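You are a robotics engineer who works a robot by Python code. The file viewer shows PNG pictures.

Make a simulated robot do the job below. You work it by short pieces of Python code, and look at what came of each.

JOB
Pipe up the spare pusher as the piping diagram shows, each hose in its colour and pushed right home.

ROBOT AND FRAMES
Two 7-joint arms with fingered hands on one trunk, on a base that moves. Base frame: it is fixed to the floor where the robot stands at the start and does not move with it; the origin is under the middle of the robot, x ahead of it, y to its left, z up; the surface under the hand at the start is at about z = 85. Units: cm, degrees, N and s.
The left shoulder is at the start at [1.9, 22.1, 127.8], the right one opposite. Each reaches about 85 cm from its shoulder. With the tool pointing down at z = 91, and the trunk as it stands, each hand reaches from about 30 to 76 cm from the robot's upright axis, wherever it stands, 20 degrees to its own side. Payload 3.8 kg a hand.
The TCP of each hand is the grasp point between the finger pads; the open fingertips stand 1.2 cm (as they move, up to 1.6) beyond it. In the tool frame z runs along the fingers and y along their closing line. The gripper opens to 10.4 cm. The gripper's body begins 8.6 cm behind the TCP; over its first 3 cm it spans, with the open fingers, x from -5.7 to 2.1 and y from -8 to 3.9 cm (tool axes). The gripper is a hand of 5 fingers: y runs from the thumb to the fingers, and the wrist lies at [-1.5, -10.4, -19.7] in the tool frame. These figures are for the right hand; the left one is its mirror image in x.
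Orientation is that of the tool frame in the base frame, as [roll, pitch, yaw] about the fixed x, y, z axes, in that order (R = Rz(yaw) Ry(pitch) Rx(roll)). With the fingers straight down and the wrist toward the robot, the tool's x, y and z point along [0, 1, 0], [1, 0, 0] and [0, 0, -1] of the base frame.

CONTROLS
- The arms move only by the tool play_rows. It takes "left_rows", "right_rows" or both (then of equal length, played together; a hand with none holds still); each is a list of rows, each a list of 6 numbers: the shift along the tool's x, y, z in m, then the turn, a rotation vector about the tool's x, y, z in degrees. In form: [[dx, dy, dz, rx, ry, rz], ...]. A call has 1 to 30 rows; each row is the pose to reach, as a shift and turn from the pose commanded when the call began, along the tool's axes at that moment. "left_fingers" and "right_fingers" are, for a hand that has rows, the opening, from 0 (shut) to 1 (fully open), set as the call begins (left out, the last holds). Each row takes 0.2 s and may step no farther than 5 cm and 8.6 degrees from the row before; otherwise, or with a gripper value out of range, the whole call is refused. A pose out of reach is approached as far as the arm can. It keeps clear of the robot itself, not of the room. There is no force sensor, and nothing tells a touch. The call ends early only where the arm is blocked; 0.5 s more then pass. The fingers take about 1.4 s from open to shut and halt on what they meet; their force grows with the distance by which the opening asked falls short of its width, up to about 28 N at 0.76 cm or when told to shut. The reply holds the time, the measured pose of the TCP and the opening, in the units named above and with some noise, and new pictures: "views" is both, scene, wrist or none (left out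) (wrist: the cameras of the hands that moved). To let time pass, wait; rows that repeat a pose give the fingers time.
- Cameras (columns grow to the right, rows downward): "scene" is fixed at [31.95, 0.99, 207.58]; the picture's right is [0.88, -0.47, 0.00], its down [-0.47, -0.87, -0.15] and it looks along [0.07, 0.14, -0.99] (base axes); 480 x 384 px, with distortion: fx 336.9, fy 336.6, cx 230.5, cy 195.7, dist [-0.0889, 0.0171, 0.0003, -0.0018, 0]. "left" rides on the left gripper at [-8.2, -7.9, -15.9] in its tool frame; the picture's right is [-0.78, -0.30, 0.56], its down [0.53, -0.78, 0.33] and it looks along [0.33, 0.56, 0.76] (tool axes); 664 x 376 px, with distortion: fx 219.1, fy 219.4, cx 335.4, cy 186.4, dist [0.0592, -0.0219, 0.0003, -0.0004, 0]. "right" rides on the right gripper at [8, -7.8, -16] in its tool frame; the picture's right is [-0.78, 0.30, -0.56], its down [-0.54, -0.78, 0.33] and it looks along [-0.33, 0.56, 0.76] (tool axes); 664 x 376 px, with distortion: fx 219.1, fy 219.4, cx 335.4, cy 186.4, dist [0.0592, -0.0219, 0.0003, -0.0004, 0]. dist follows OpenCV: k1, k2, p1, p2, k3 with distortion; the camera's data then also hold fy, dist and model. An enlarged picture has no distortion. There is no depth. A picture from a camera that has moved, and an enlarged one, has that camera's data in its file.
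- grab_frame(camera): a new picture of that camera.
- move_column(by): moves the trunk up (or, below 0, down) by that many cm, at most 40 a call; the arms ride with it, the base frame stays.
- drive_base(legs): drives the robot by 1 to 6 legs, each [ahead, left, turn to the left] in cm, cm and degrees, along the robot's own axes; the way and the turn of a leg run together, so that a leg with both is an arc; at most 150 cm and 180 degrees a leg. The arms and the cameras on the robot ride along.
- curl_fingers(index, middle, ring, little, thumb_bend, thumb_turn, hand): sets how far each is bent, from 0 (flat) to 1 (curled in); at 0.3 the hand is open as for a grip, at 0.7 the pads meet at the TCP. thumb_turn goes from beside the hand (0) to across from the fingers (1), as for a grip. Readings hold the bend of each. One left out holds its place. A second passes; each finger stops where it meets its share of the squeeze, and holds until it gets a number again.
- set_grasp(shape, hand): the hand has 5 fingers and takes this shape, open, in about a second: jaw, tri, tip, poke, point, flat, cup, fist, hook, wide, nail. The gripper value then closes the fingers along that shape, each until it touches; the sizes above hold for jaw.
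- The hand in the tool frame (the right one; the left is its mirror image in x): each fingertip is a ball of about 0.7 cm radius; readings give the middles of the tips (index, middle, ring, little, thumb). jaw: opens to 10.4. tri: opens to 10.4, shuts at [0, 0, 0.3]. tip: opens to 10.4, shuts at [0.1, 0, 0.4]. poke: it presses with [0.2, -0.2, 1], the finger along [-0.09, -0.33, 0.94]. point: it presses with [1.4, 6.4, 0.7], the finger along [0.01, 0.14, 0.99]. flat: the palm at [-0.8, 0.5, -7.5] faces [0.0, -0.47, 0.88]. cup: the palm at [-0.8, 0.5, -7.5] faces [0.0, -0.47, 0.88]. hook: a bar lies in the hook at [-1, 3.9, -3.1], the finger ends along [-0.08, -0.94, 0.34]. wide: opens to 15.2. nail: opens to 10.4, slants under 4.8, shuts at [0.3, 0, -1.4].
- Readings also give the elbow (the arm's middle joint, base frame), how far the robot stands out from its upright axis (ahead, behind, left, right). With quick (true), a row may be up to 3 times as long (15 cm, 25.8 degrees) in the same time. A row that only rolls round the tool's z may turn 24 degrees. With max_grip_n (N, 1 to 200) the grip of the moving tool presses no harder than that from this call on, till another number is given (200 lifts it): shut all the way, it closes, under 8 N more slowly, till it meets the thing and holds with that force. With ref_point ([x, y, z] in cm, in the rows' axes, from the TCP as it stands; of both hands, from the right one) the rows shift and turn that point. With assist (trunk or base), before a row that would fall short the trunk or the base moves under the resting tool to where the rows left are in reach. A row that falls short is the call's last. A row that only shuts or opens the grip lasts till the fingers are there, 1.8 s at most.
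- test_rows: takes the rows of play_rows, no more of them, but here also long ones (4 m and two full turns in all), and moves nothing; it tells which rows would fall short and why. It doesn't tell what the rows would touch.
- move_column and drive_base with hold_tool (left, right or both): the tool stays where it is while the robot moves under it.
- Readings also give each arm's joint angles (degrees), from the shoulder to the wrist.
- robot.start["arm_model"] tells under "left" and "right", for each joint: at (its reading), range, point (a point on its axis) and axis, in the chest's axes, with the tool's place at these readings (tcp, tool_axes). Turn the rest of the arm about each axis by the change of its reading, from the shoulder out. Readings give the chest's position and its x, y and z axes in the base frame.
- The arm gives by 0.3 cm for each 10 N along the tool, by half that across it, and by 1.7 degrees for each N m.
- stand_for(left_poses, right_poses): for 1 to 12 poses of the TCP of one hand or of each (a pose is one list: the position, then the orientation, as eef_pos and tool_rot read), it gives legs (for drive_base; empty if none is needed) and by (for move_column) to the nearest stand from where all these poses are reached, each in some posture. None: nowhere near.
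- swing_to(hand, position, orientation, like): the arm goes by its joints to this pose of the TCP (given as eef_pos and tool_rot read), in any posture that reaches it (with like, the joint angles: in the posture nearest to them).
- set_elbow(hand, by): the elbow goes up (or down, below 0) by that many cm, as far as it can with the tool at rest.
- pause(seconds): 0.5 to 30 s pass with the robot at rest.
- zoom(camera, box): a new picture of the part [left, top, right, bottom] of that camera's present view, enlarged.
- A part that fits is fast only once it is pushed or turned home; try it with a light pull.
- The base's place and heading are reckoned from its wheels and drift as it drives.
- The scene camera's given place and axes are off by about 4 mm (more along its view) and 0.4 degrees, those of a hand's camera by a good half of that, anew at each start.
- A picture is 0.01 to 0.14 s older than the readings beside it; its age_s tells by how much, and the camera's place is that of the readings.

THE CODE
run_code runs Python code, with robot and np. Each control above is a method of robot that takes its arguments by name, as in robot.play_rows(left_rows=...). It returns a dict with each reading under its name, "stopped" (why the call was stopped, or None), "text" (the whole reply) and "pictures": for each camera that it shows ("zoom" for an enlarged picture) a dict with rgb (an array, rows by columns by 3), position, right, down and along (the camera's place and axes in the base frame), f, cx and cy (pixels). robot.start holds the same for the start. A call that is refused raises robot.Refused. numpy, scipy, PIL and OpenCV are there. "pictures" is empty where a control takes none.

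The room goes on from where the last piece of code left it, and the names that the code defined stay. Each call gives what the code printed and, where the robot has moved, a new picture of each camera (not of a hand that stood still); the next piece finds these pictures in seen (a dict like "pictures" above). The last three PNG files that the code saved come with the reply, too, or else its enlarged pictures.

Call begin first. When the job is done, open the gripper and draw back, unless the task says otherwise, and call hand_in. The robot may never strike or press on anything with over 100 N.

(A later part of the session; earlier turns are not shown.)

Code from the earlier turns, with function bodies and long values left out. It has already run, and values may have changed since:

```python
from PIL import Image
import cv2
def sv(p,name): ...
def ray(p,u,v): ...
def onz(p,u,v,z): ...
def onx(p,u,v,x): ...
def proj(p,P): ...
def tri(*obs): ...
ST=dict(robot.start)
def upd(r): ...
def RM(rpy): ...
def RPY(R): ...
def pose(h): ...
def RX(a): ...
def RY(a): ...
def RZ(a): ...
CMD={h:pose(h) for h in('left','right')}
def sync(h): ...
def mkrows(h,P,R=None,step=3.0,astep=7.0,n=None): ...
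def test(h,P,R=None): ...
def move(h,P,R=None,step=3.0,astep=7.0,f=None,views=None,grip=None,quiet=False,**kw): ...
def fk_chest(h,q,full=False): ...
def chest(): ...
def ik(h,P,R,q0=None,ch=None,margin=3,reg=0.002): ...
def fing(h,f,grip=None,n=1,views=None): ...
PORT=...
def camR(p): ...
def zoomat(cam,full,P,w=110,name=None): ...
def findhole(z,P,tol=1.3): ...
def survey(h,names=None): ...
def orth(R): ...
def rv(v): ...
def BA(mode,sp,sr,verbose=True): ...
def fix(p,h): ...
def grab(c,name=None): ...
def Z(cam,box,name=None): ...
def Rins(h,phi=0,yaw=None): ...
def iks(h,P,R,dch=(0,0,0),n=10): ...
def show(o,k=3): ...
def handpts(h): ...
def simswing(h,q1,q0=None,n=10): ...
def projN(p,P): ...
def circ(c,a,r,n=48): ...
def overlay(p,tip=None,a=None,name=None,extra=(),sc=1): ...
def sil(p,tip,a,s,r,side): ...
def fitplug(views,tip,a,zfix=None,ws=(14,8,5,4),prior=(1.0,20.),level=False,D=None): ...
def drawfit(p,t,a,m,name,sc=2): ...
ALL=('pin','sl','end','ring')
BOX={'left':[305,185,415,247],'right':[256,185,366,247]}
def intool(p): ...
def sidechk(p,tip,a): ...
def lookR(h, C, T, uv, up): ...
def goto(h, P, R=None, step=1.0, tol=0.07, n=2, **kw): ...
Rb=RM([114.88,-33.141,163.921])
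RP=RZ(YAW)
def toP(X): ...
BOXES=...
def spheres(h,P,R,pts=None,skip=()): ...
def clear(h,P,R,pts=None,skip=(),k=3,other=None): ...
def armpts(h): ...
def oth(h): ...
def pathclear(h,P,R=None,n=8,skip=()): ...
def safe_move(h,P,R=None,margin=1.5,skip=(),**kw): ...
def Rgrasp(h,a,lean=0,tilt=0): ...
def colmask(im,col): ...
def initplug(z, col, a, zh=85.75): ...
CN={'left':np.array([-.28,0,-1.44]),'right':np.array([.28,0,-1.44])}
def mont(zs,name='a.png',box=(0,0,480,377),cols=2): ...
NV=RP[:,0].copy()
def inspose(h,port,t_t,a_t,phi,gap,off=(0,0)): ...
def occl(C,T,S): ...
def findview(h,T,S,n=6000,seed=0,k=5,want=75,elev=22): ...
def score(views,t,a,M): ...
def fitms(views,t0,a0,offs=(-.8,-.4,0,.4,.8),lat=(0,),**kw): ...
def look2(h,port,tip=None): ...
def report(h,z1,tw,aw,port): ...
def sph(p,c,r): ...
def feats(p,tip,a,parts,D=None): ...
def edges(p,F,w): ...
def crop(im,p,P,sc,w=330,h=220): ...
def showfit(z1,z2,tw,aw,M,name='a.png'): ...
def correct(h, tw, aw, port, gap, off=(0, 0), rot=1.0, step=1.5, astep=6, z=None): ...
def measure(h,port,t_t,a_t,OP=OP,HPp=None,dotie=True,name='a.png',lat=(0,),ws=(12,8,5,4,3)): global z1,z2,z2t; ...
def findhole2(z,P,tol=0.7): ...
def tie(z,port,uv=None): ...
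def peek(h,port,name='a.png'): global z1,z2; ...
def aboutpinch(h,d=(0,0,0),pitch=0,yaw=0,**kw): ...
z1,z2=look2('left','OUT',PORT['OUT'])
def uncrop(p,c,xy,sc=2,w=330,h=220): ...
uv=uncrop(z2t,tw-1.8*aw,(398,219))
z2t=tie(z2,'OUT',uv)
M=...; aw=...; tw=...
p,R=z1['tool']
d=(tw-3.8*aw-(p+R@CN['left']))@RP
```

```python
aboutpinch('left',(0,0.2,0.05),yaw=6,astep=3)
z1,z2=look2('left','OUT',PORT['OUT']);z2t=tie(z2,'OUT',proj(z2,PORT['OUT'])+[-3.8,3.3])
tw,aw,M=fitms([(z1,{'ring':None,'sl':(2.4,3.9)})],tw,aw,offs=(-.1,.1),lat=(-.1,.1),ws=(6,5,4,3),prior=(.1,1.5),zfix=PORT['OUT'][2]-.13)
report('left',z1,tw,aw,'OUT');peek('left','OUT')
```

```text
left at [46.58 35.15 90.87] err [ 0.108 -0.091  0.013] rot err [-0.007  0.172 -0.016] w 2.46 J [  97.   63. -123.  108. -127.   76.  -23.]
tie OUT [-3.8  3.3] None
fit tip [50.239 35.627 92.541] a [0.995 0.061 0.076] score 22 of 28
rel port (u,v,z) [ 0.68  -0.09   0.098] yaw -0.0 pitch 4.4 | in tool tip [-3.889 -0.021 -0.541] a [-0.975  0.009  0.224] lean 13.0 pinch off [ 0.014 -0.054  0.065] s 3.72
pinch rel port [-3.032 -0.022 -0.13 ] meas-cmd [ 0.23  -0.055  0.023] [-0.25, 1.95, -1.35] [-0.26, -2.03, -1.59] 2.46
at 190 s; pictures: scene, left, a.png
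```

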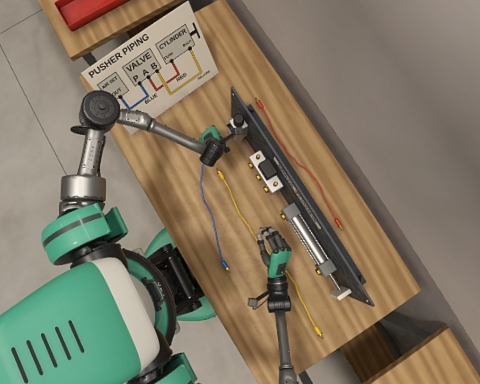

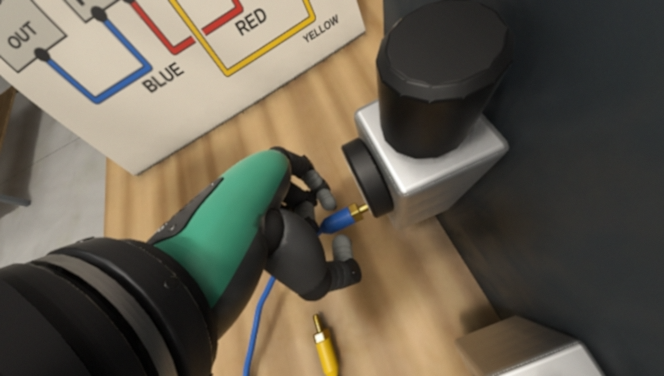

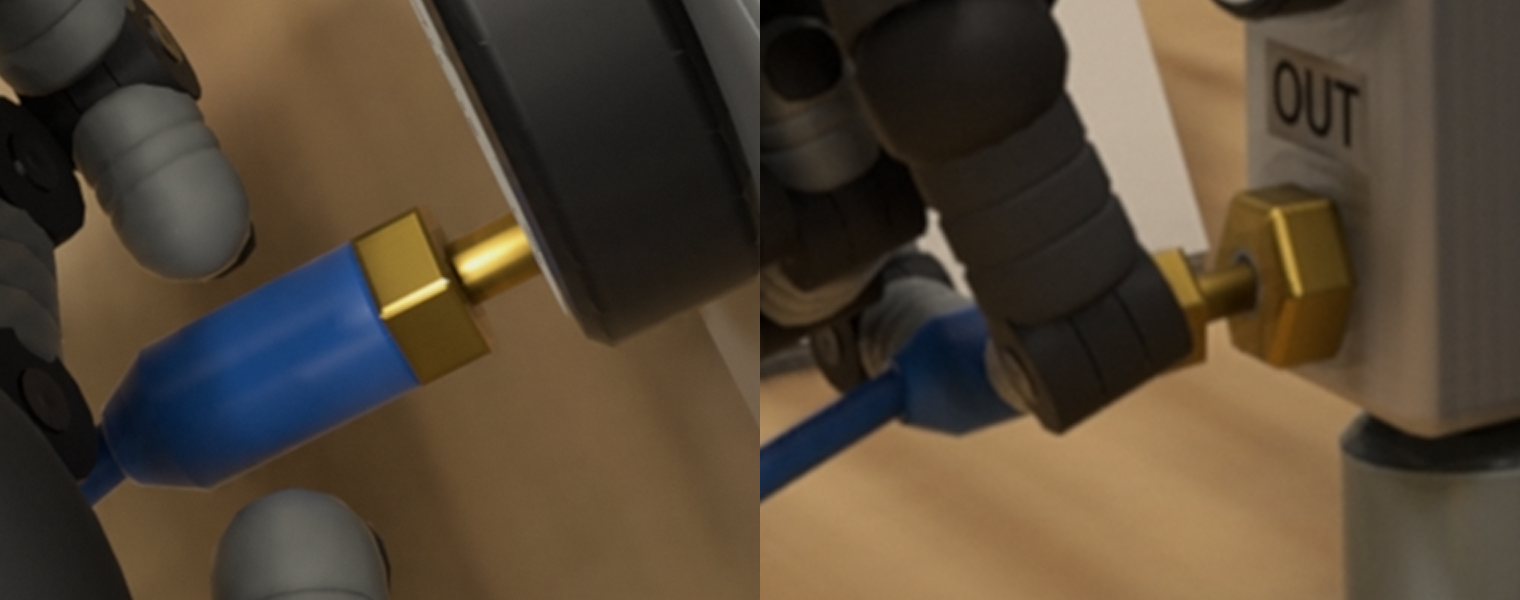

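```python
fing('left',0.0,grip=200,n=1)
peek('left','OUT','b.png')
aboutpinch('left',(1.4,0,0.25),step=.4)
peek('left','OUT')
```

```text
left w 1.08 bend [0.75, 0.95, 0.97, 0.98, 0.5, 1.0] tips [[-0.3, 1.13, -1.52], [0.77, -0.46, -5.02], [2.5, -0.68, -5.81], [3.61, -0.82, -6.37], [-0.3, -1.34, -1.74]]
pinch rel port [-3.066  0.008 -0.168] meas-cmd [ 0.194 -0.026 -0.015] [-0.3, 1.13, -1.52] [-0.3, -1.34, -1.74] 1.08
left at [46.94 35.33 91.  ] err [-0.93   0.002 -0.107] rot err [0.078 0.281 0.213] w 0.84 J [  96.   62. -123.  106. -126.   75.  -24.]
pinch rel port [-2.643  0.242 -0.081] meas-cmd [-0.784  0.213 -0.179] [-0.27, 1.08, -1.43] [-0.17, -1.22, -1.61] 0.84
at 192 s; pictures: scene, left, b.png, a.png
```

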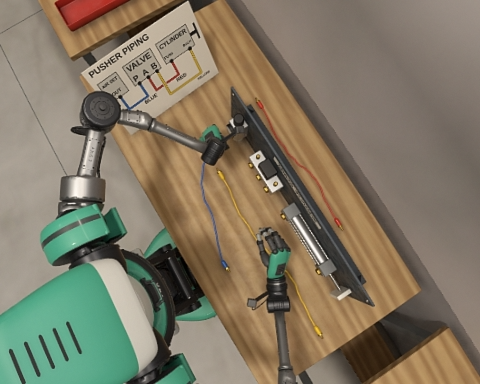

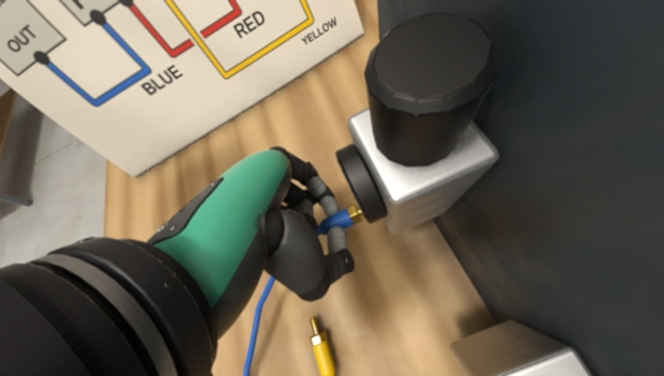

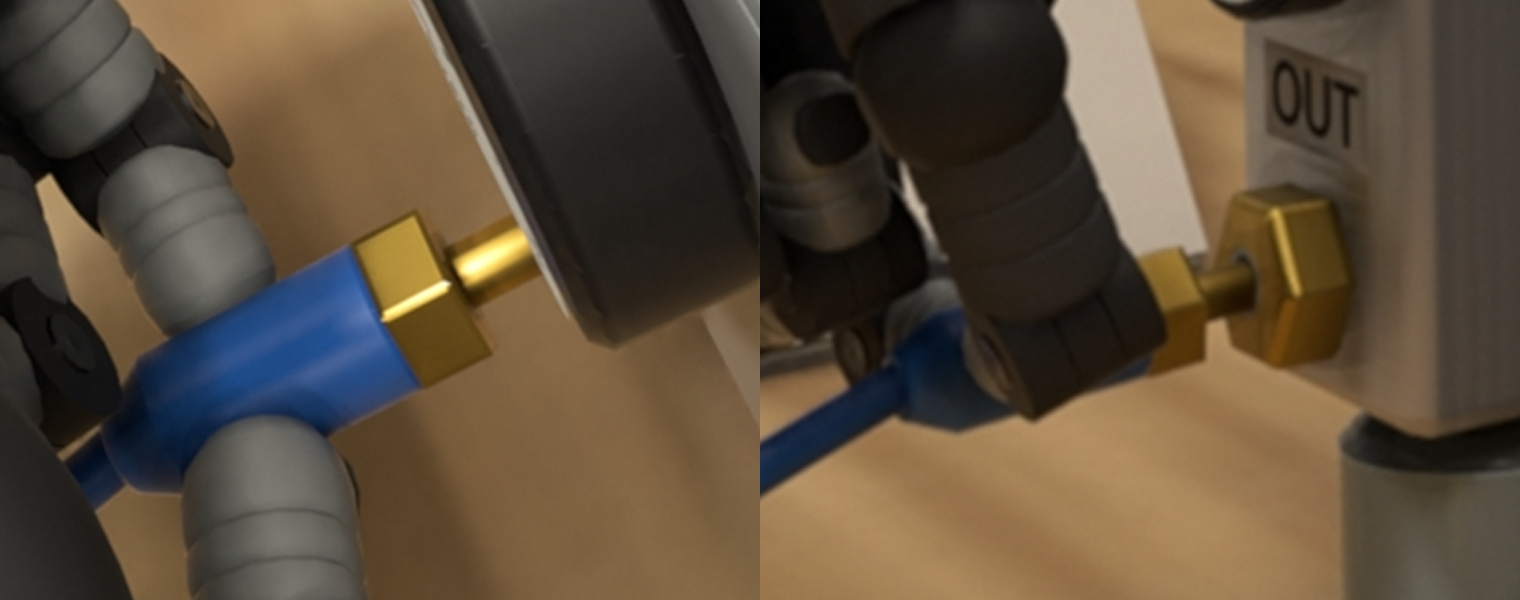

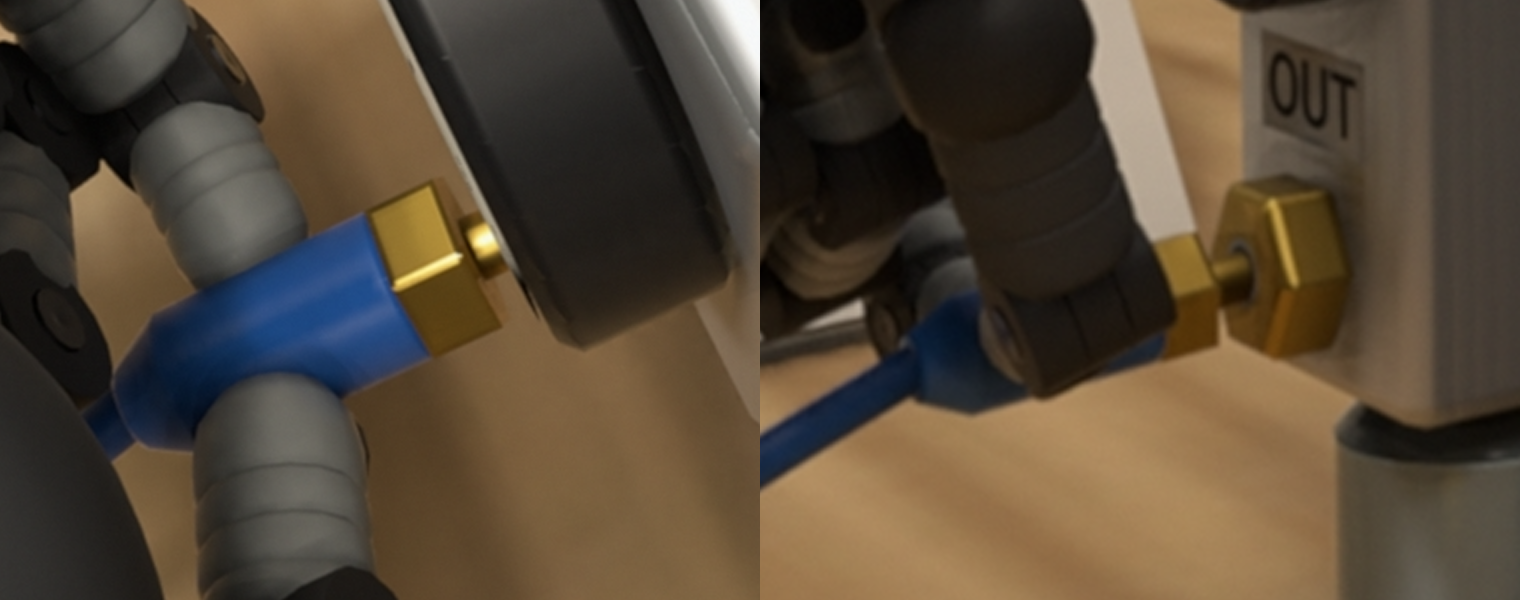

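```python
aboutpinch('left',(0,0,0.3),step=.1)
peek('left','OUT')
```

```text
left at [47.23 35.32 91.1 ] err [-0.64  -0.008 -0.307] rot err [0.173 0.29  0.243] w 0.83 J [  97.   62. -123.  106. -126.   76.  -24.]
pinch rel port [-2.507  0.166  0.101] meas-cmd [-0.647  0.135 -0.296] [-0.27, 1.08, -1.43] [-0.17, -1.22, -1.61] 0.83
at 193 s; pictures: scene, a.png
```

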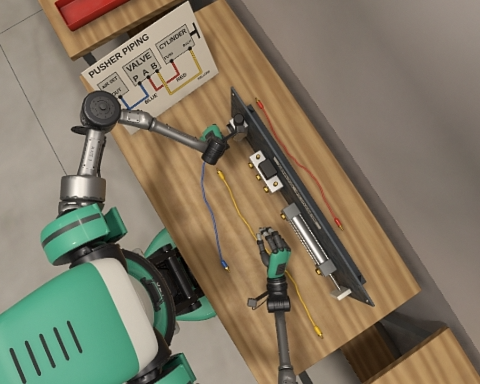

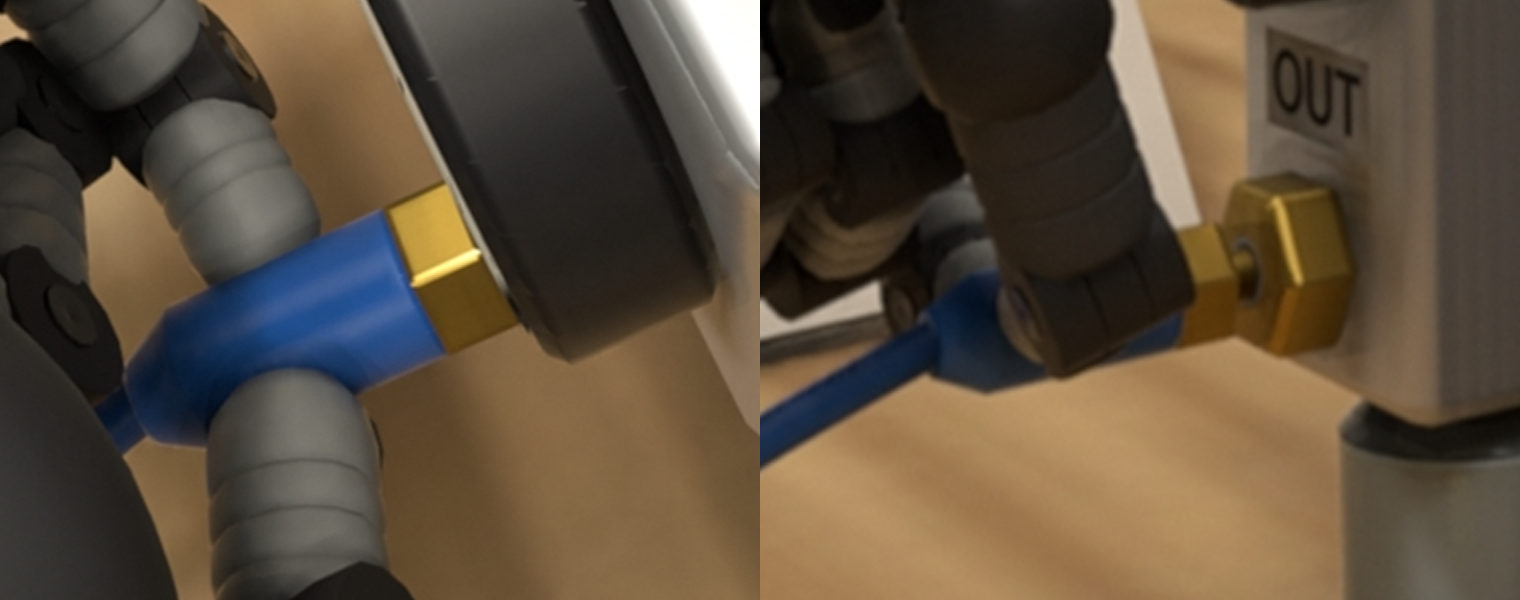

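```python
aboutpinch('left',(0.5,0,0.0),step=.17)
peek('left','OUT')
```

```text
left at [47.7  35.44 91.29] err [-0.669  0.082 -0.117] rot err [0.163 0.39  0.343] w 0.84 J [  97.   61. -122.  105. -125.   75.  -24.]
pinch rel port [-1.984  0.267  0.216] meas-cmd [-0.626  0.235 -0.182] [-0.27, 1.08, -1.43] [-0.17, -1.22, -1.61] 0.84
at 194 s; pictures: scene, left, a.png
```

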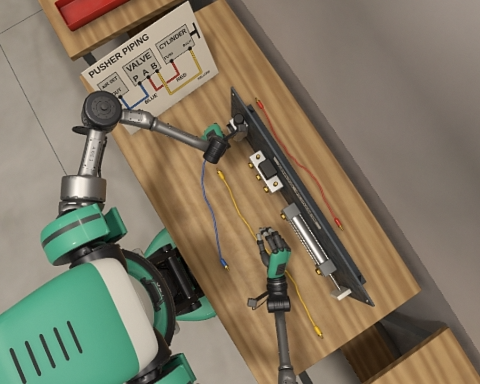

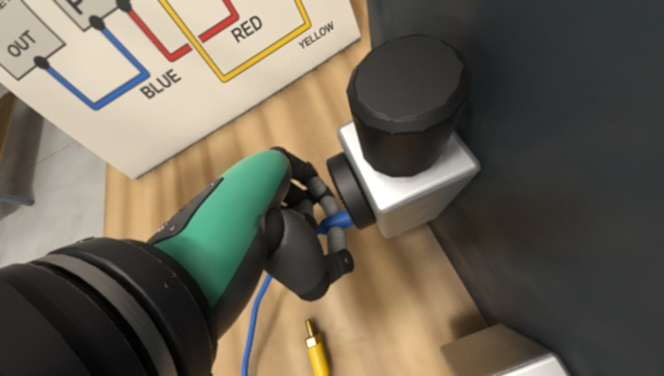

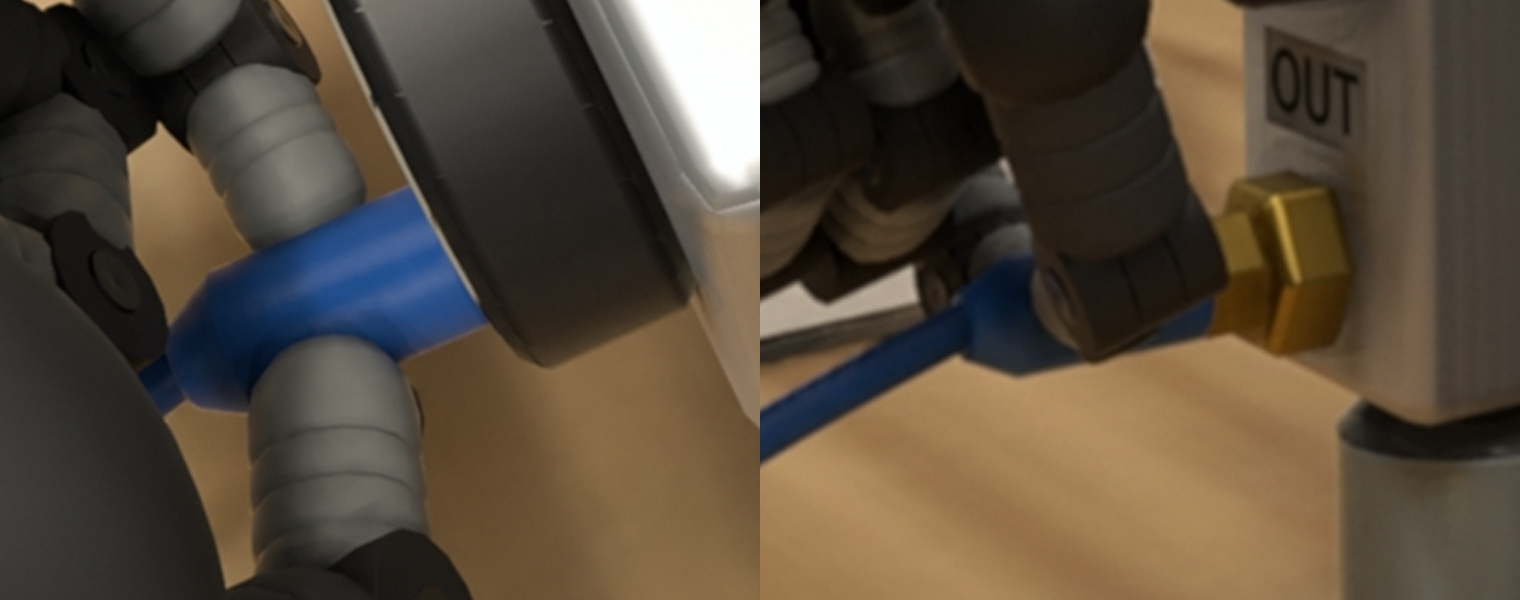

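```python
zprev=z2
aboutpinch('left',(0.4,0,-0.05),step=.14)
peek('left','OUT')
```

```text
left at [47.75 35.34 91.27] err [-1.018 -0.043 -0.087] rot err [0.163 0.39  0.343] w 0.8 J [  96.   61. -122.  105. -125.   75.  -25.]
pinch rel port [-2.005  0.187  0.214] meas-cmd [-1.047  0.155 -0.133] [-0.3, 1.06, -1.3] [-0.01, -1.32, -1.63] 0.8
at 195 s; pictures: scene, a.png
```

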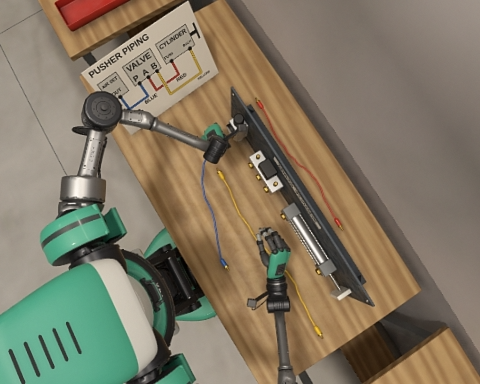

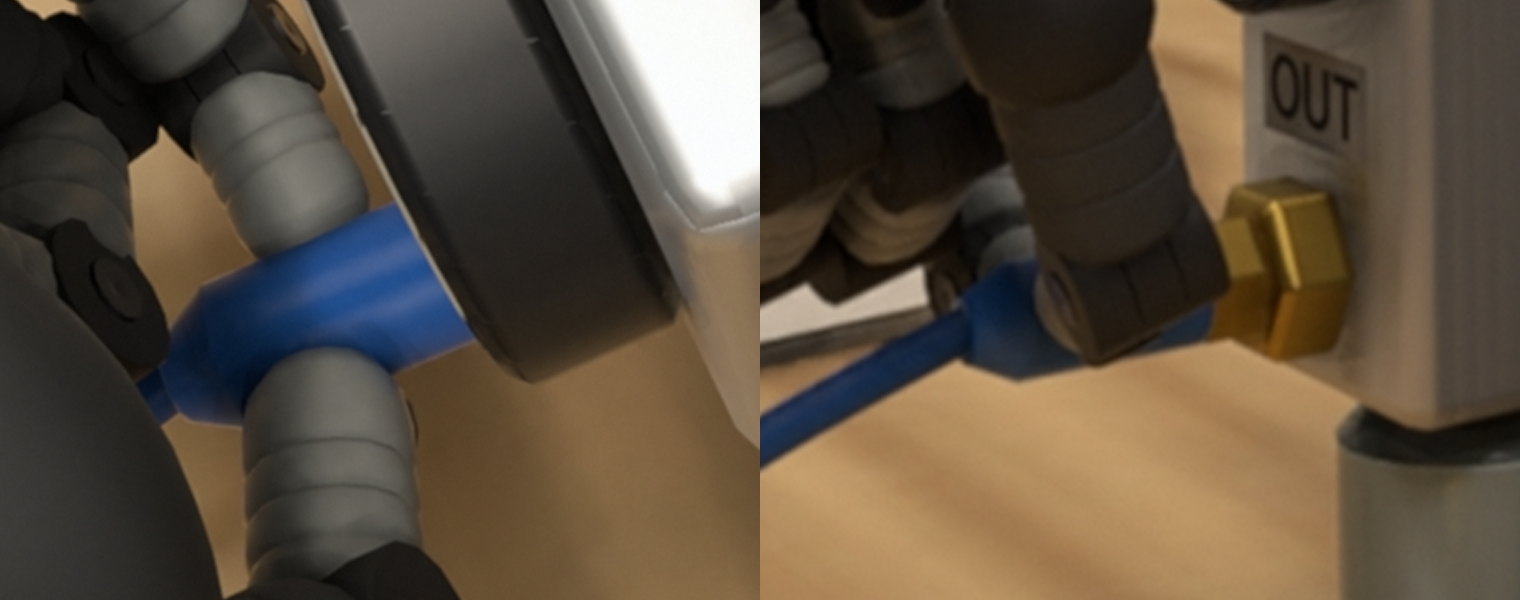

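```python
aboutpinch('left',(-1.05,0,-0.1),step=.5)
za=look2('left','OUT',PORT['OUT'])[1]
aboutpinch('left',(-0.45,0,0),step=.25)
peek('left','OUT','b.png')
aboutpinch('left',(0.3,0,0),step=.3)
fing('left',0.25,grip=200)
aboutpinch('left',(-1.5,0,3.5),step=1)
aboutpinch('left',(-3,0,1),step=1.5)
peek('left','OUT')
```

```text
left at [47.71 35.33 91.17] err [-0.01   0.012 -0.087] rot err [ 0.203 -0.009  0.244] w 0.75 J [  96.   62. -122.  106. -126.   76.  -24.]
left at [47.49 35.32 91.14] err [ 0.219  0.03  -0.117] rot err [0.193 0.09  0.043] w 0.77 J [  96.   62. -122.  107. -126.   76.  -24.]
pinch rel port [-2.113  0.092  0.108] meas-cmd [ 0.35   0.059 -0.139] [-0.44, 1.06, -1.33] [-0.27, -1.23, -1.47] 0.77
left at [47.5  35.32 91.1 ] err [-0.07   0.011 -0.157] rot err [-0.102  0.162  0.054] w 0.76 J [  96.   62. -122.  106. -126.   76.  -24.]
left w 2.6 bend [0.71, 0.93, 0.96, 0.97, 0.5, 1.0] tips [[-0.13, 1.97, -1.39], [0.76, -0.29, -4.69], [2.53, -0.71, -5.62], [3.62, -0.83, -6.17], [-0.18, -2.15, -1.47]]
left at [46.08 35.39 94.61] err [ 0.007  0.174 -0.147] rot err [ 0.003  0.072 -0.016] w 2.63 J [ 100.   67. -121.  113. -125.   80.  -26.]
left at [43.16 34.95 95.82] err [ 0.081 -0.08   0.063] rot err [ 0.013 -0.027 -0.016] w 2.63 J [ 101.   72. -120.  120. -127.   84.  -25.]
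pinch rel port [-6.579  0.193  4.768] meas-cmd [0.084 0.164 0.02 ] [-0.13, 1.97, -1.39] [-0.18, -2.15, -1.47] 2.63
at 201 s; pictures: scene, left, b.png, a.png
```

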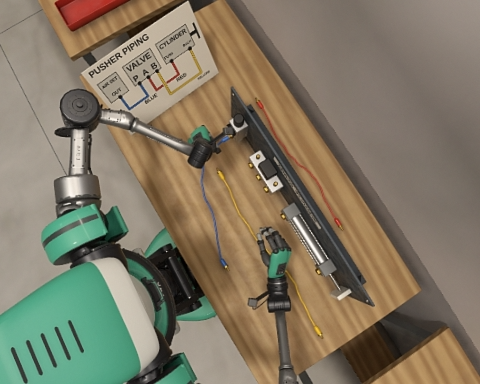

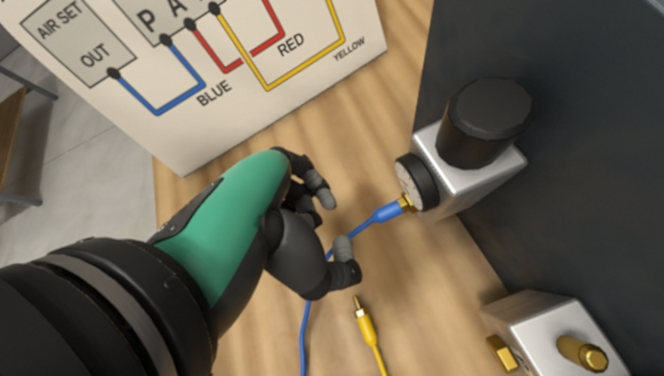

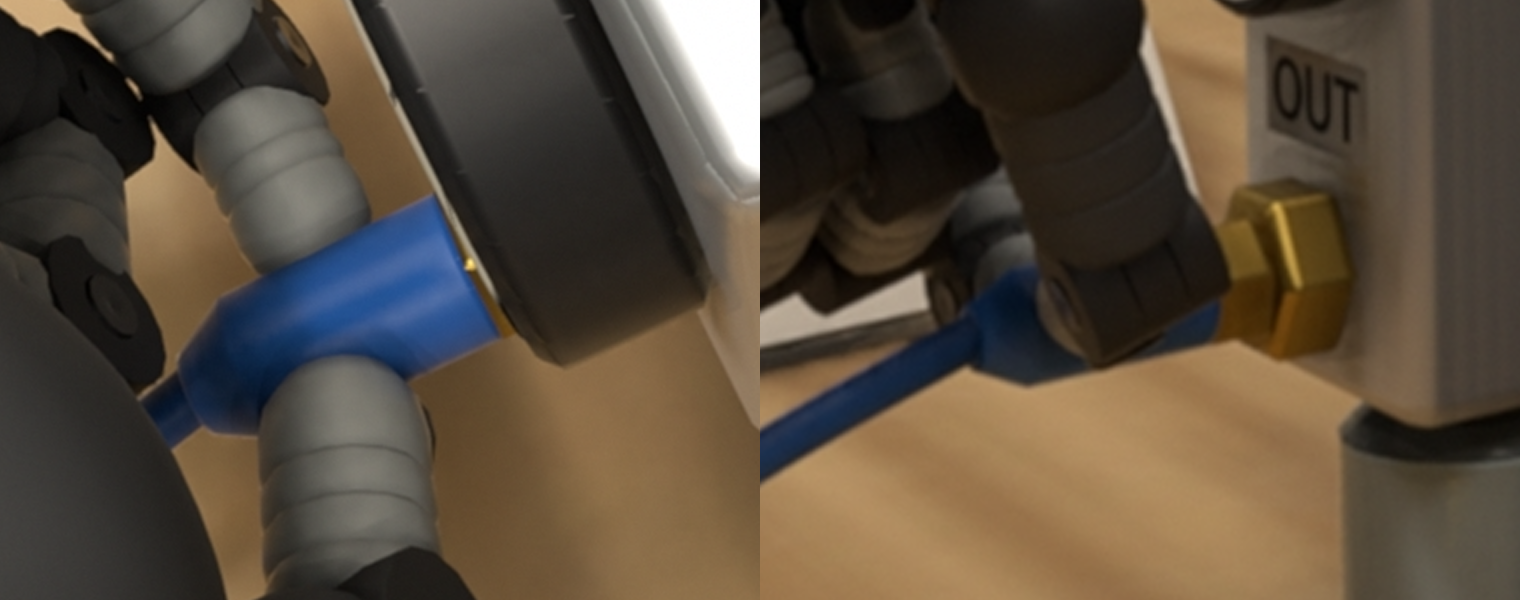

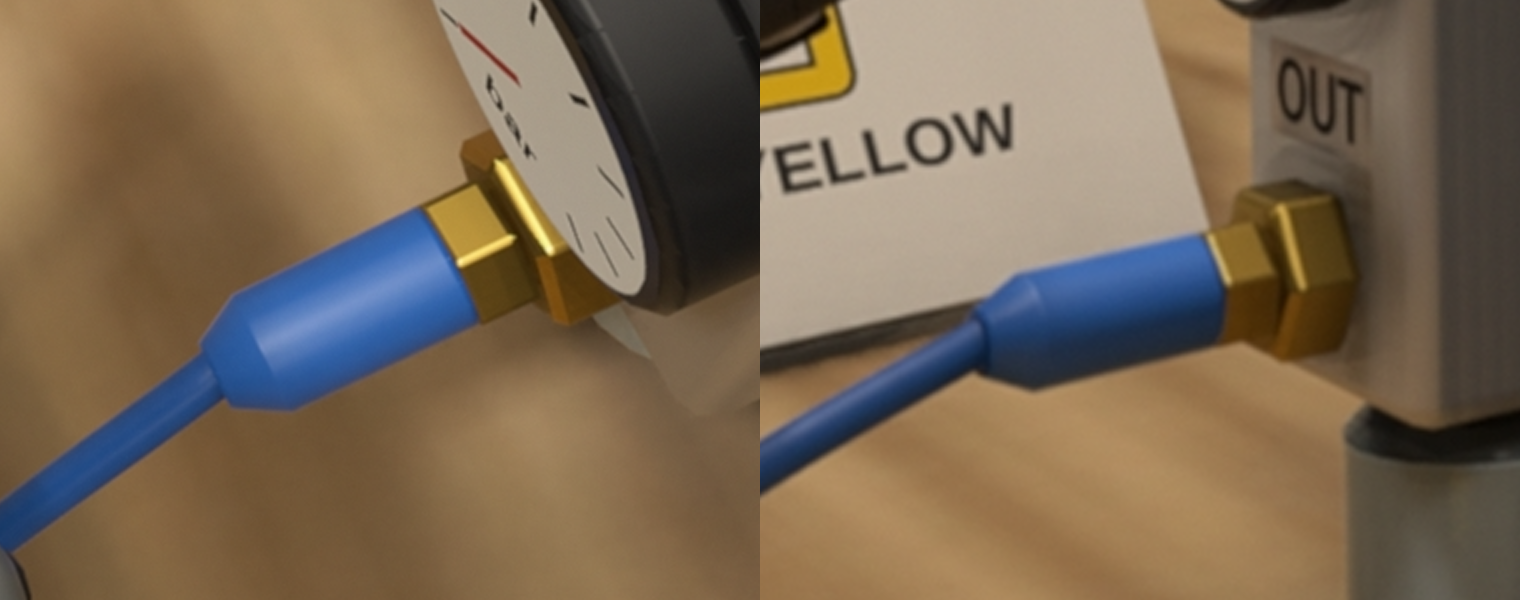

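```python
def addplug(n):
    p=toP(PORT[n]);BOXES['plug'+n]=([-5.5,p[1]-.8,p[2]-.8],[0,p[1]+.8,p[2]+.8])
addplug('OUT')
fl=grab('left');FS=grab('scene')
zy=zoomat('left',fl,[40.7,26.3,85.75]);ty,ay,M=fitms([(zy,ALL)],[40.55,28.9,85.75],[-.06,1,0],zfix=85.75,level=True,ws=(20,10,5,4));drawfit(zy,ty,ay,M[0],'a.png')
zs_=Z('scene',[160,130,360,350],'b.png')
TOUCH=('idx','th','idxD','thI','mid','midD','midP','ringP')
def graspose(h,tip,a,lean=21,tilt=1,s=3.6,dz=0):
    R=Rgrasp(h,a,lean,tilt);G=np.array(tip)-s*np.array(a);return np.array([G[0],G[1],85.77+dz])-R@CN[h],R
def chk(h,P,R,q0=None):
    q,e,pts=ik(h,P,R,q0);c=[x for x in clear(h,P,R,pts,k=6) if not(x[2]=='table' and x[0]>-1)][:3];print(h,np.round(P,1),q.round(),round(e,2),c)
for lean in(10,21,28): chk('left',*graspose('left',ty,ay,lean),[85,30,-118,86,-76,97,54])
chk('right',*graspose('right',[42.7,-40.8,85.75],np.array([0,-1.,0])),[85,30,-118,86,-76,97,54])
for phi in(12,25):
    for n in('P','A','B','PUSH'):
        R=Rgrasp('left',NV,12,-phi);chk('left',PORT[n]-2*NV-R@CN['left'],R,[94,50,-119,93,-114,91,-38])
    for n in('PUSH','BACK'):
        R=Rgrasp('right',NV,12,-phi);chk('right',PORT[n]-2*NV-R@CN['right'],R,[94,50,-119,93,-114,91,-38])
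```

```text
fit tip [40.473 29.203 85.75 ] a [-0.061  0.998  0.   ] score 41 of 50
left [40.7 25.6 84.3] [  80.   32. -114.   67.  -71.   94.   39.] 0.0 [(-0.5, 'wrist', 'vbox'), (0.3, 'wrist', 'panel'), (1.0, 'cam', 'airset')]
left [40.7 25.9 84.3] [  80.   26. -117.   63.  -74.   98.   46.] 0.0 [(-1.8, 'wrist', 'vbox'), (0.3, 'wrist', 'panel'), (0.7, 'flange', 'valve')]
left [40.6 26.  84.4] [  79.   22. -119.   60.  -75.  100.   50.] 0.0 [(-2.9, 'wrist', 'vbox'), (-0.2, 'wrist', 'sil2'), (0.0, 'flange', 'fA')]
right [ 42.7 -37.5  84.3] [  81.   33. -121.   56.  -79.   97.   29.] 0.0 [(1.2, 'wrist', 'rod'), (1.7, 'wrist', 'panel'), (4.7, 'wrist', 'cyl')]
left [48.4 22.3 91. ] [  90.   43. -113.  100. -116.   85.  -17.] 0.0 [(1.2, 'thI', 'fA'), (1.3, 'idx', 'fP'), (1.9, 'idxD', 'valve')]
left [48.7 17.3 91. ] [  89.   35. -111.   97. -114.   88.  -14.] 0.0 [(0.4, 'idxP', 'fP'), (1.2, 'thI', 'fB'), (1.3, 'idx', 'fA')]
left [49.1 12.3 91. ] [  88.   27. -110.   92. -112.   90.  -11.] 0.0 [(0.3, 'idxP', 'fA'), (1.3, 'idx', 'fB'), (1.3, 'idxP', 'valve')]
left [49.7  1.3 91.1] [  85.    7. -107.   75. -109.   93.   -9.] 0.0 [(1.3, 'idx', 'fPUSH'), (1.9, 'idxD', 'cyl'), (1.9, 'cam', 'panel')]
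right [49.7  1.9 91.1] [  84.    3. -107.   72. -111.   92.  -14.] 0.0 [(1.3, 'idx', 'fPUSH'), (1.3, 'idxP', 'cyl'), (1.9, 'cam', 'panel')]
right [ 51.  -20.   91.2] [  90.   38. -113.   95. -116.   83.  -24.] 0.0 [(0.9, 'idxP', 'rod'), (1.3, 'idx', 'fBACK'), (1.9, 'idxD', 'cyl')]
left [48.4 22.  91.1] [  90.   51. -111.  103. -112.   74.  -22.] 0.0 [(1.3, 'idx', 'fP'), (1.4, 'thI', 'fA'), (1.9, 'idxD', 'valve')]
left [48.8 17.  91.1] [  88.   43. -109.  101. -112.   77.  -17.] 0.0 [(0.4, 'idxP', 'fP'), (1.3, 'idx', 'fA'), (1.4, 'idxP', 'valve')]
left [49.1 12.  91.1] [  87.   35. -107.   97. -111.   79.  -13.] 0.0 [(0.3, 'idxP', 'fA'), (1.3, 'idx', 'fB'), (1.3, 'idxP', 'valve')]
left [49.8  1.  91.2] [  84.   16. -104.   84. -109.   83.   -8.] 0.0 [(1.3, 'idx', 'fPUSH'), (1.9, 'idxD', 'cyl'), (2.3, 'cam', 'panel')]
right [49.7  2.2 91.2] [  84.   12. -104.   81. -109.   82.  -14.] 0.0 [(1.3, 'idx', 'fPUSH'), (1.3, 'idxP', 'cyl'), (2.3, 'cam', 'panel')]
right [ 51.  -19.7  91.3] [  89.   45. -110.   97. -111.   73.  -29.] 0.0 [(0.9, 'idxP', 'rod'), (1.3, 'idx', 'fBACK'), (1.9, 'idxD', 'cyl')]
at 201 s; pictures: a.png, b.png
```

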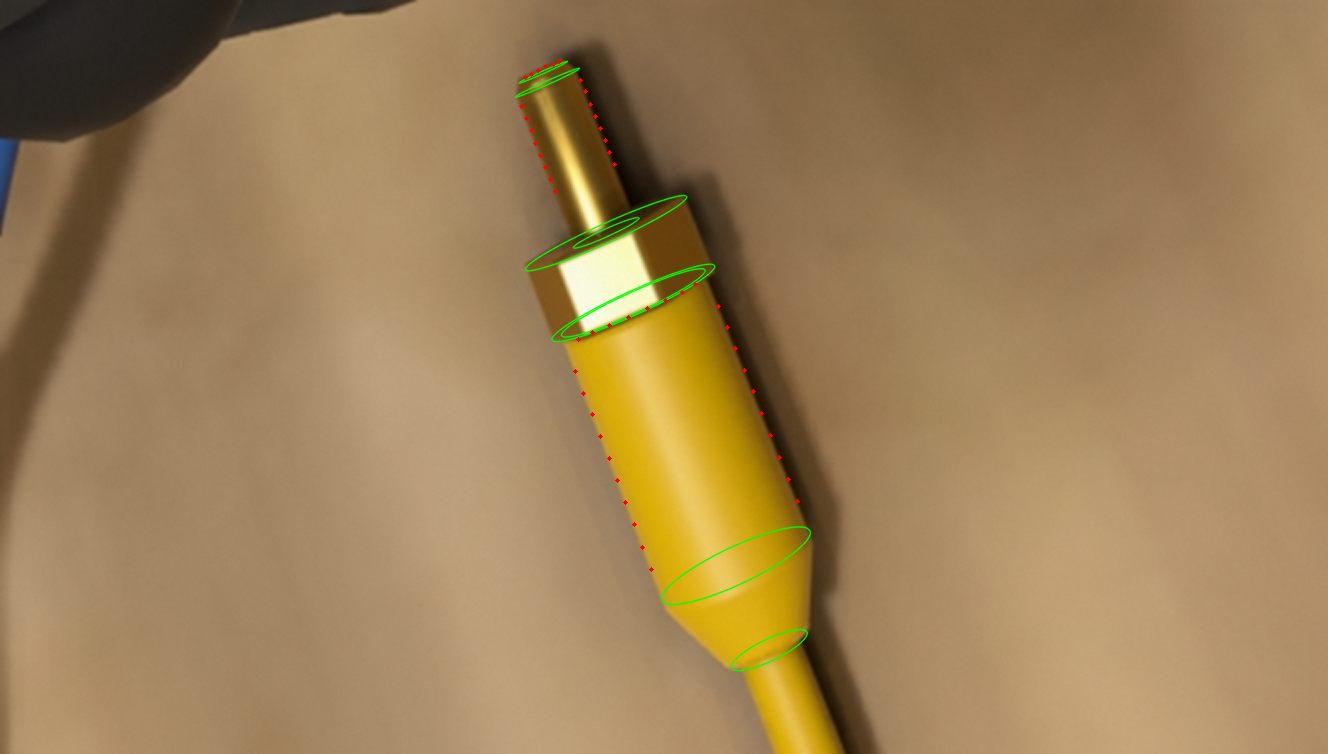

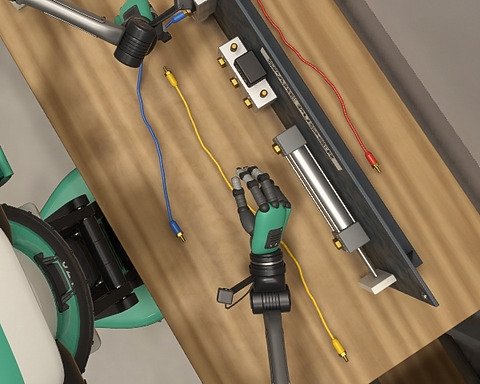

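```python
def topmap(p,name=None,xr=(10,80),yr=(-55,60),sc=9,zh=85.4):
    xs=np.arange(xr[1],xr[0],-1/sc);ys=np.arange(yr[1],yr[0],-1/sc);Y,X=np.meshgrid(ys,xs)
    uv=projN(p,np.c_[X.ravel(),Y.ravel(),np.full(X.size,zh)]).reshape(*X.shape,2).astype(np.float32)
    im=cv2.remap(p['rgb'].astype(np.uint8),uv[...,0],uv[...,1],cv2.INTER_CUBIC)
    for x in range(int(np.ceil(xr[0]/10))*10,xr[1],10):
        r=int((xr[1]-x)*sc);im[min(r,len(im)-1),::4]=255;cv2.putText(im,str(x),(2,r-2),0,.45,(255,255,255),1)
    for y in range(int(np.ceil(yr[0]/10))*10,yr[1],10):
        c=int((yr[1]-y)*sc);im[::4,min(c,im.shape[1]-1)]=255;cv2.putText(im,str(y),(c+2,12),0,.45,(255,255,255),1)
    if name: Image.fromarray(im).save(name)
    return im
def scenemap(name='c.png',**kw):
    z=Z('scene',[110,40,430,384]);return topmap(z,name,**kw)
safe_move('left',[40,33,104],Rgrasp('left',NV,10,-10))
Rs=Rgrasp('left',-ay,0,1)
safe_move('left',[41,27,98],Rs)
scenemap('a.png');
```

```text
left at [ 40.06  32.94 104.18] err [ 0.06 -0.06  0.18] rot err [0.046 0.051 0.006] w 2.63 J [ 111.   72. -115.  125. -111.   99.  -31.]
left at [41.03 27.11 98.11] err [0.03 0.11 0.11] rot err [ 0.299  0.018 -0.072] w 2.63 J [ 104.   82. -122.  133. -140.   57. -108.]
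at 206 s; pictures: scene, left, a.png
```

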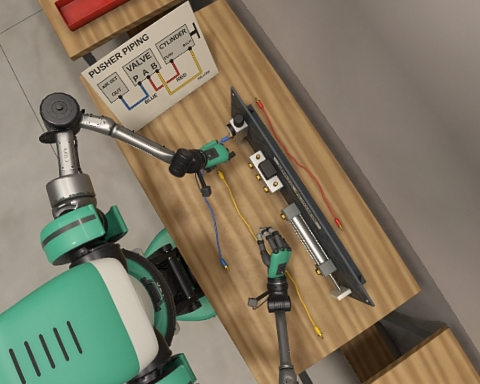

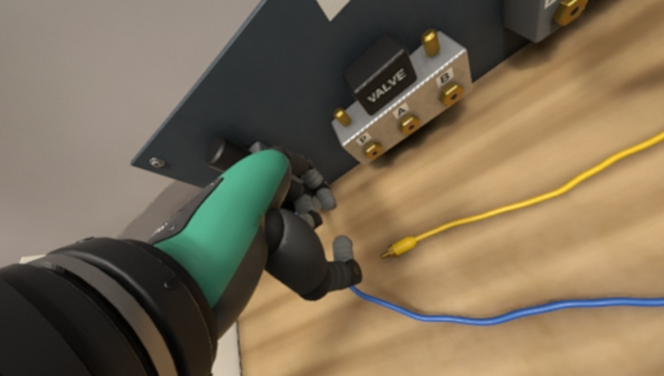

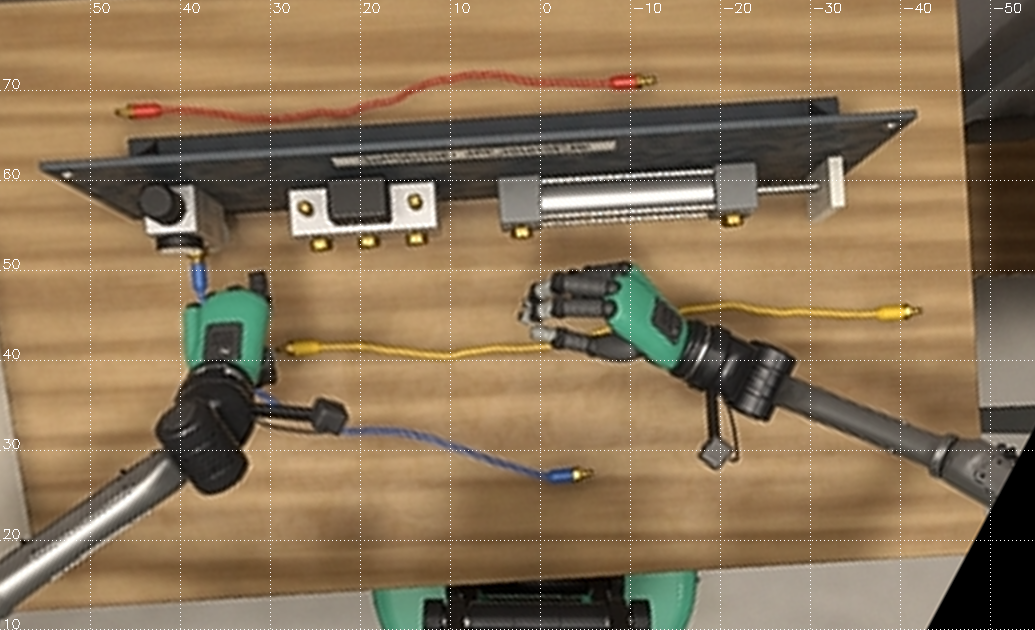

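```python
safe_move('right',[44,-21,102],Rb)
def pick(h,tip,a,lean=21,tilt=1,s=3.6,grip=8,flip=False,hover=2.5,name='b.png',lift=3):
    a=np.array(a,float);G=np.array(tip)-s*a;R=Rgrasp(h,-a if flip else a,lean,tilt)
    if ST[h+'_bend'][1]<.98: upd(robot.curl_fingers(hand=h,middle=1.0,ring=1.0,little=1.0))
    move(h,np.array([G[0],G[1],85.77+hover])-R@CN[h],R,step=2,quiet=True)
    goto(h,np.array([G[0],G[1],86.6])-R@CN[h],R)
    move(h,CMD[h][0]+[0,0,-.83],step=.45)
    z0=Z(h,BOX[h]);fing(h,0.0,grip=grip,n=4);z1=Z(h,BOX[h])
    move(h,CMD[h][0]+[0,0,lift],step=0.8);print(ST[h+'_fingertips'][0],ST[h+'_fingertips'][4],ST[h+'_gripper_width'])
    z2=Z(h,BOX[h]);mont([z0,z1,z2],name,box=(0,0,480,377) if h=='left' else(184,0,664,377),cols=3)
    at=R.T@a;return CN[h]+s*at+[0,-.1,0],at
R=Rgrasp('left',-ay,0,1);print(pathclear('left',np.array([40.7,25.9,85.8])-R@CN['left'],R,skip=TOUCH))
pick('left',ty,ay,lean=0,s=3.4,flip=True,lift=2)
```

```text
right at [ 43.91 -20.97 102.03] err [-0.09  0.03  0.03] rot err [0.028 0.157 0.19 ] w 1.45 J [  83.   66. -127.   85. -140.  -70. -113.]
((1.2, 'idxP', 'table', np.float64(1.0)), array([  57.,   72.,  -94.,  119., -161.,   50.,  -99.]))
left at [40.81 26.12 85.09] err [ 0.123  0.03  -0.07 ] cmd off [ 0.024 -0.056  0.021]
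left at [40.81 26.19 84.37] err [0.099 0.157 0.018] rot err [-0.106  0.094 -0.072] w 2.58 J [  18.   67.  -52.  118. -164.   53. -112.]
left w 1.19 bend [0.74, 0.95, 0.97, 0.98, 0.5, 1.0] tips [[-0.31, 1.16, -1.36], [0.93, -0.41, -5.12], [2.48, -0.65, -5.78], [3.58, -0.77, -6.54], [-0.26, -1.41, -1.67]]
left at [40.83 26.22 86.22] err [ 0.119  0.187 -0.132] rot err [-0.1   -0.006 -0.072] w 1.0 J [  19.   69.  -52.  121. -161.   54. -112.]
[-0.24, 1.19, -1.45] [-0.13, -1.43, -1.49] 1.0
at 216 s; pictures: scene, right, left, b.png
```

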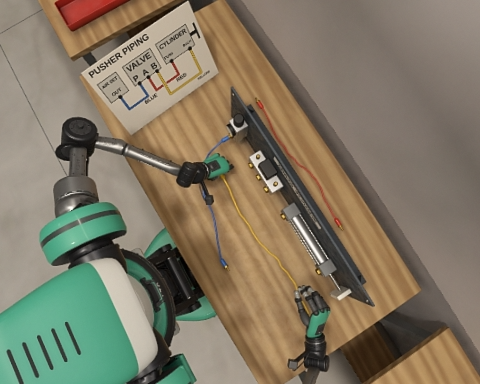

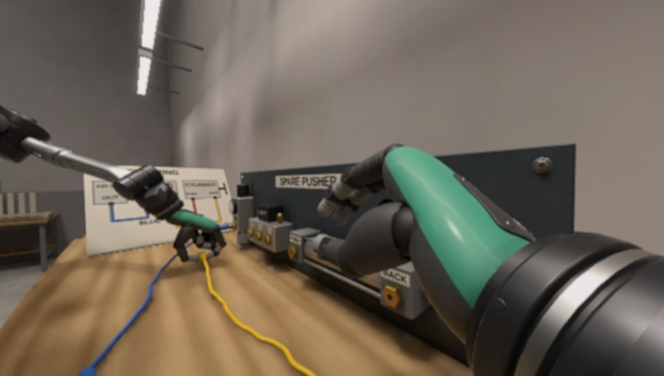

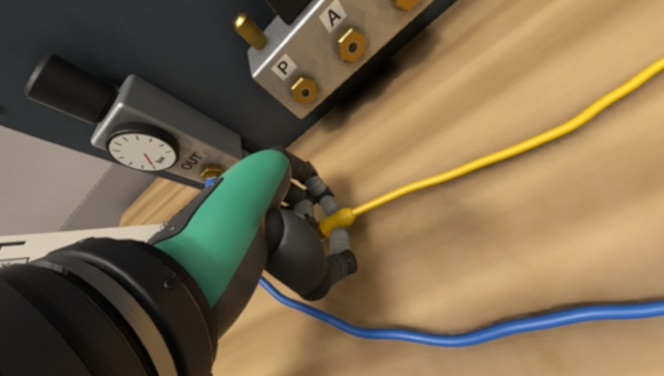

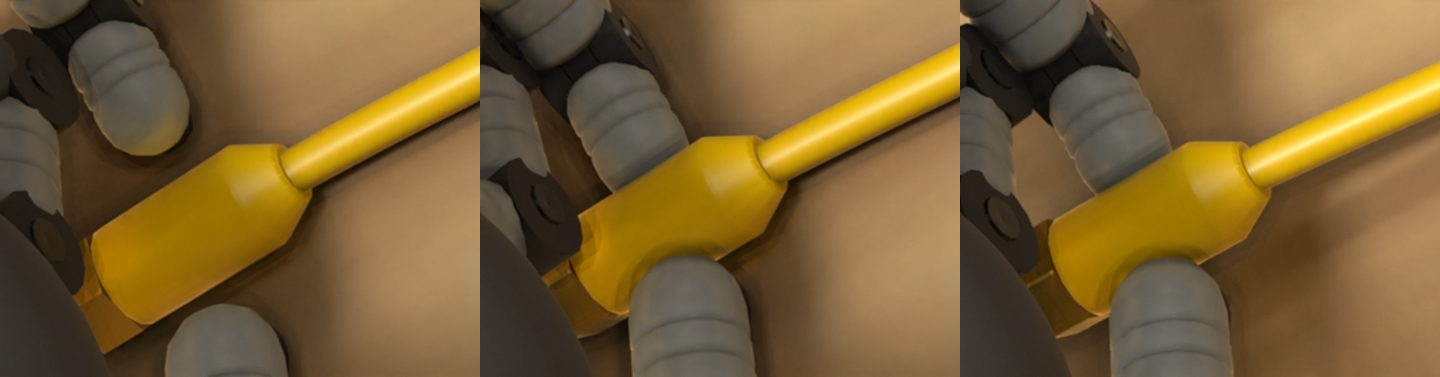

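```python
def place(h,xy,R,open_=0.27):
    ok=safe_move(h,np.array([xy[0],xy[1],87.6])-R@CN[h],R,margin=.5,skip=TOUCH)
    if not ok: return False
    move(h,np.array([xy[0],xy[1],85.85])-R@CN[h],R,step=.7)
    fing(h,open_,grip=200)
    move(h,CMD[h][0]+[0,0,5],step=1.5);return True
R=RZ(-52)@CMD['left'][1]
print(test('left',np.array([41,15,87.6])-R@CN['left'],R)[:200])
place('left',(41,15),R)
scenemap('a.png');
```

```text
every row is in reach
left fingertips at the last pose, as now bent (base frame): [[41.8, 14.2, 87.6], [41.8, 16.0, 92.0], [42.7, 17.3, 92.7], [43.6, 18.1, 93.2], [40.2, 16.1, 87.6]]
left at [41.14 15.18 86.12] err [-0.086  0.013 -0.04 ] rot err [ 0.282 -0.018 -0.271] w 1.0 J [  54.   63.  -84.  112. -122.   33. -173.]
left at [41.33 15.08 84.36] err [ 0.104 -0.087 -0.05 ] rot err [ 0.084  0.207 -0.072] w 1.0 J [  54.   61.  -87.  109. -123.   30. -173.]
left w 2.84 bend [0.71, 0.93, 0.96, 0.96, 0.5, 1.0] tips [[-0.23, 2.08, -1.37], [0.91, -0.31, -4.86], [2.5, -0.67, -5.66], [3.59, -0.78, -6.15], [-0.22, -2.26, -1.47]]
left at [41.28 15.21 89.42] err [0.054 0.043 0.01 ] rot err [ 0.075  0.066 -0.072] w 2.84 J [  57.   65.  -84.  115. -119.   36. -173.]
at 222 s; pictures: scene, left, a.png
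```

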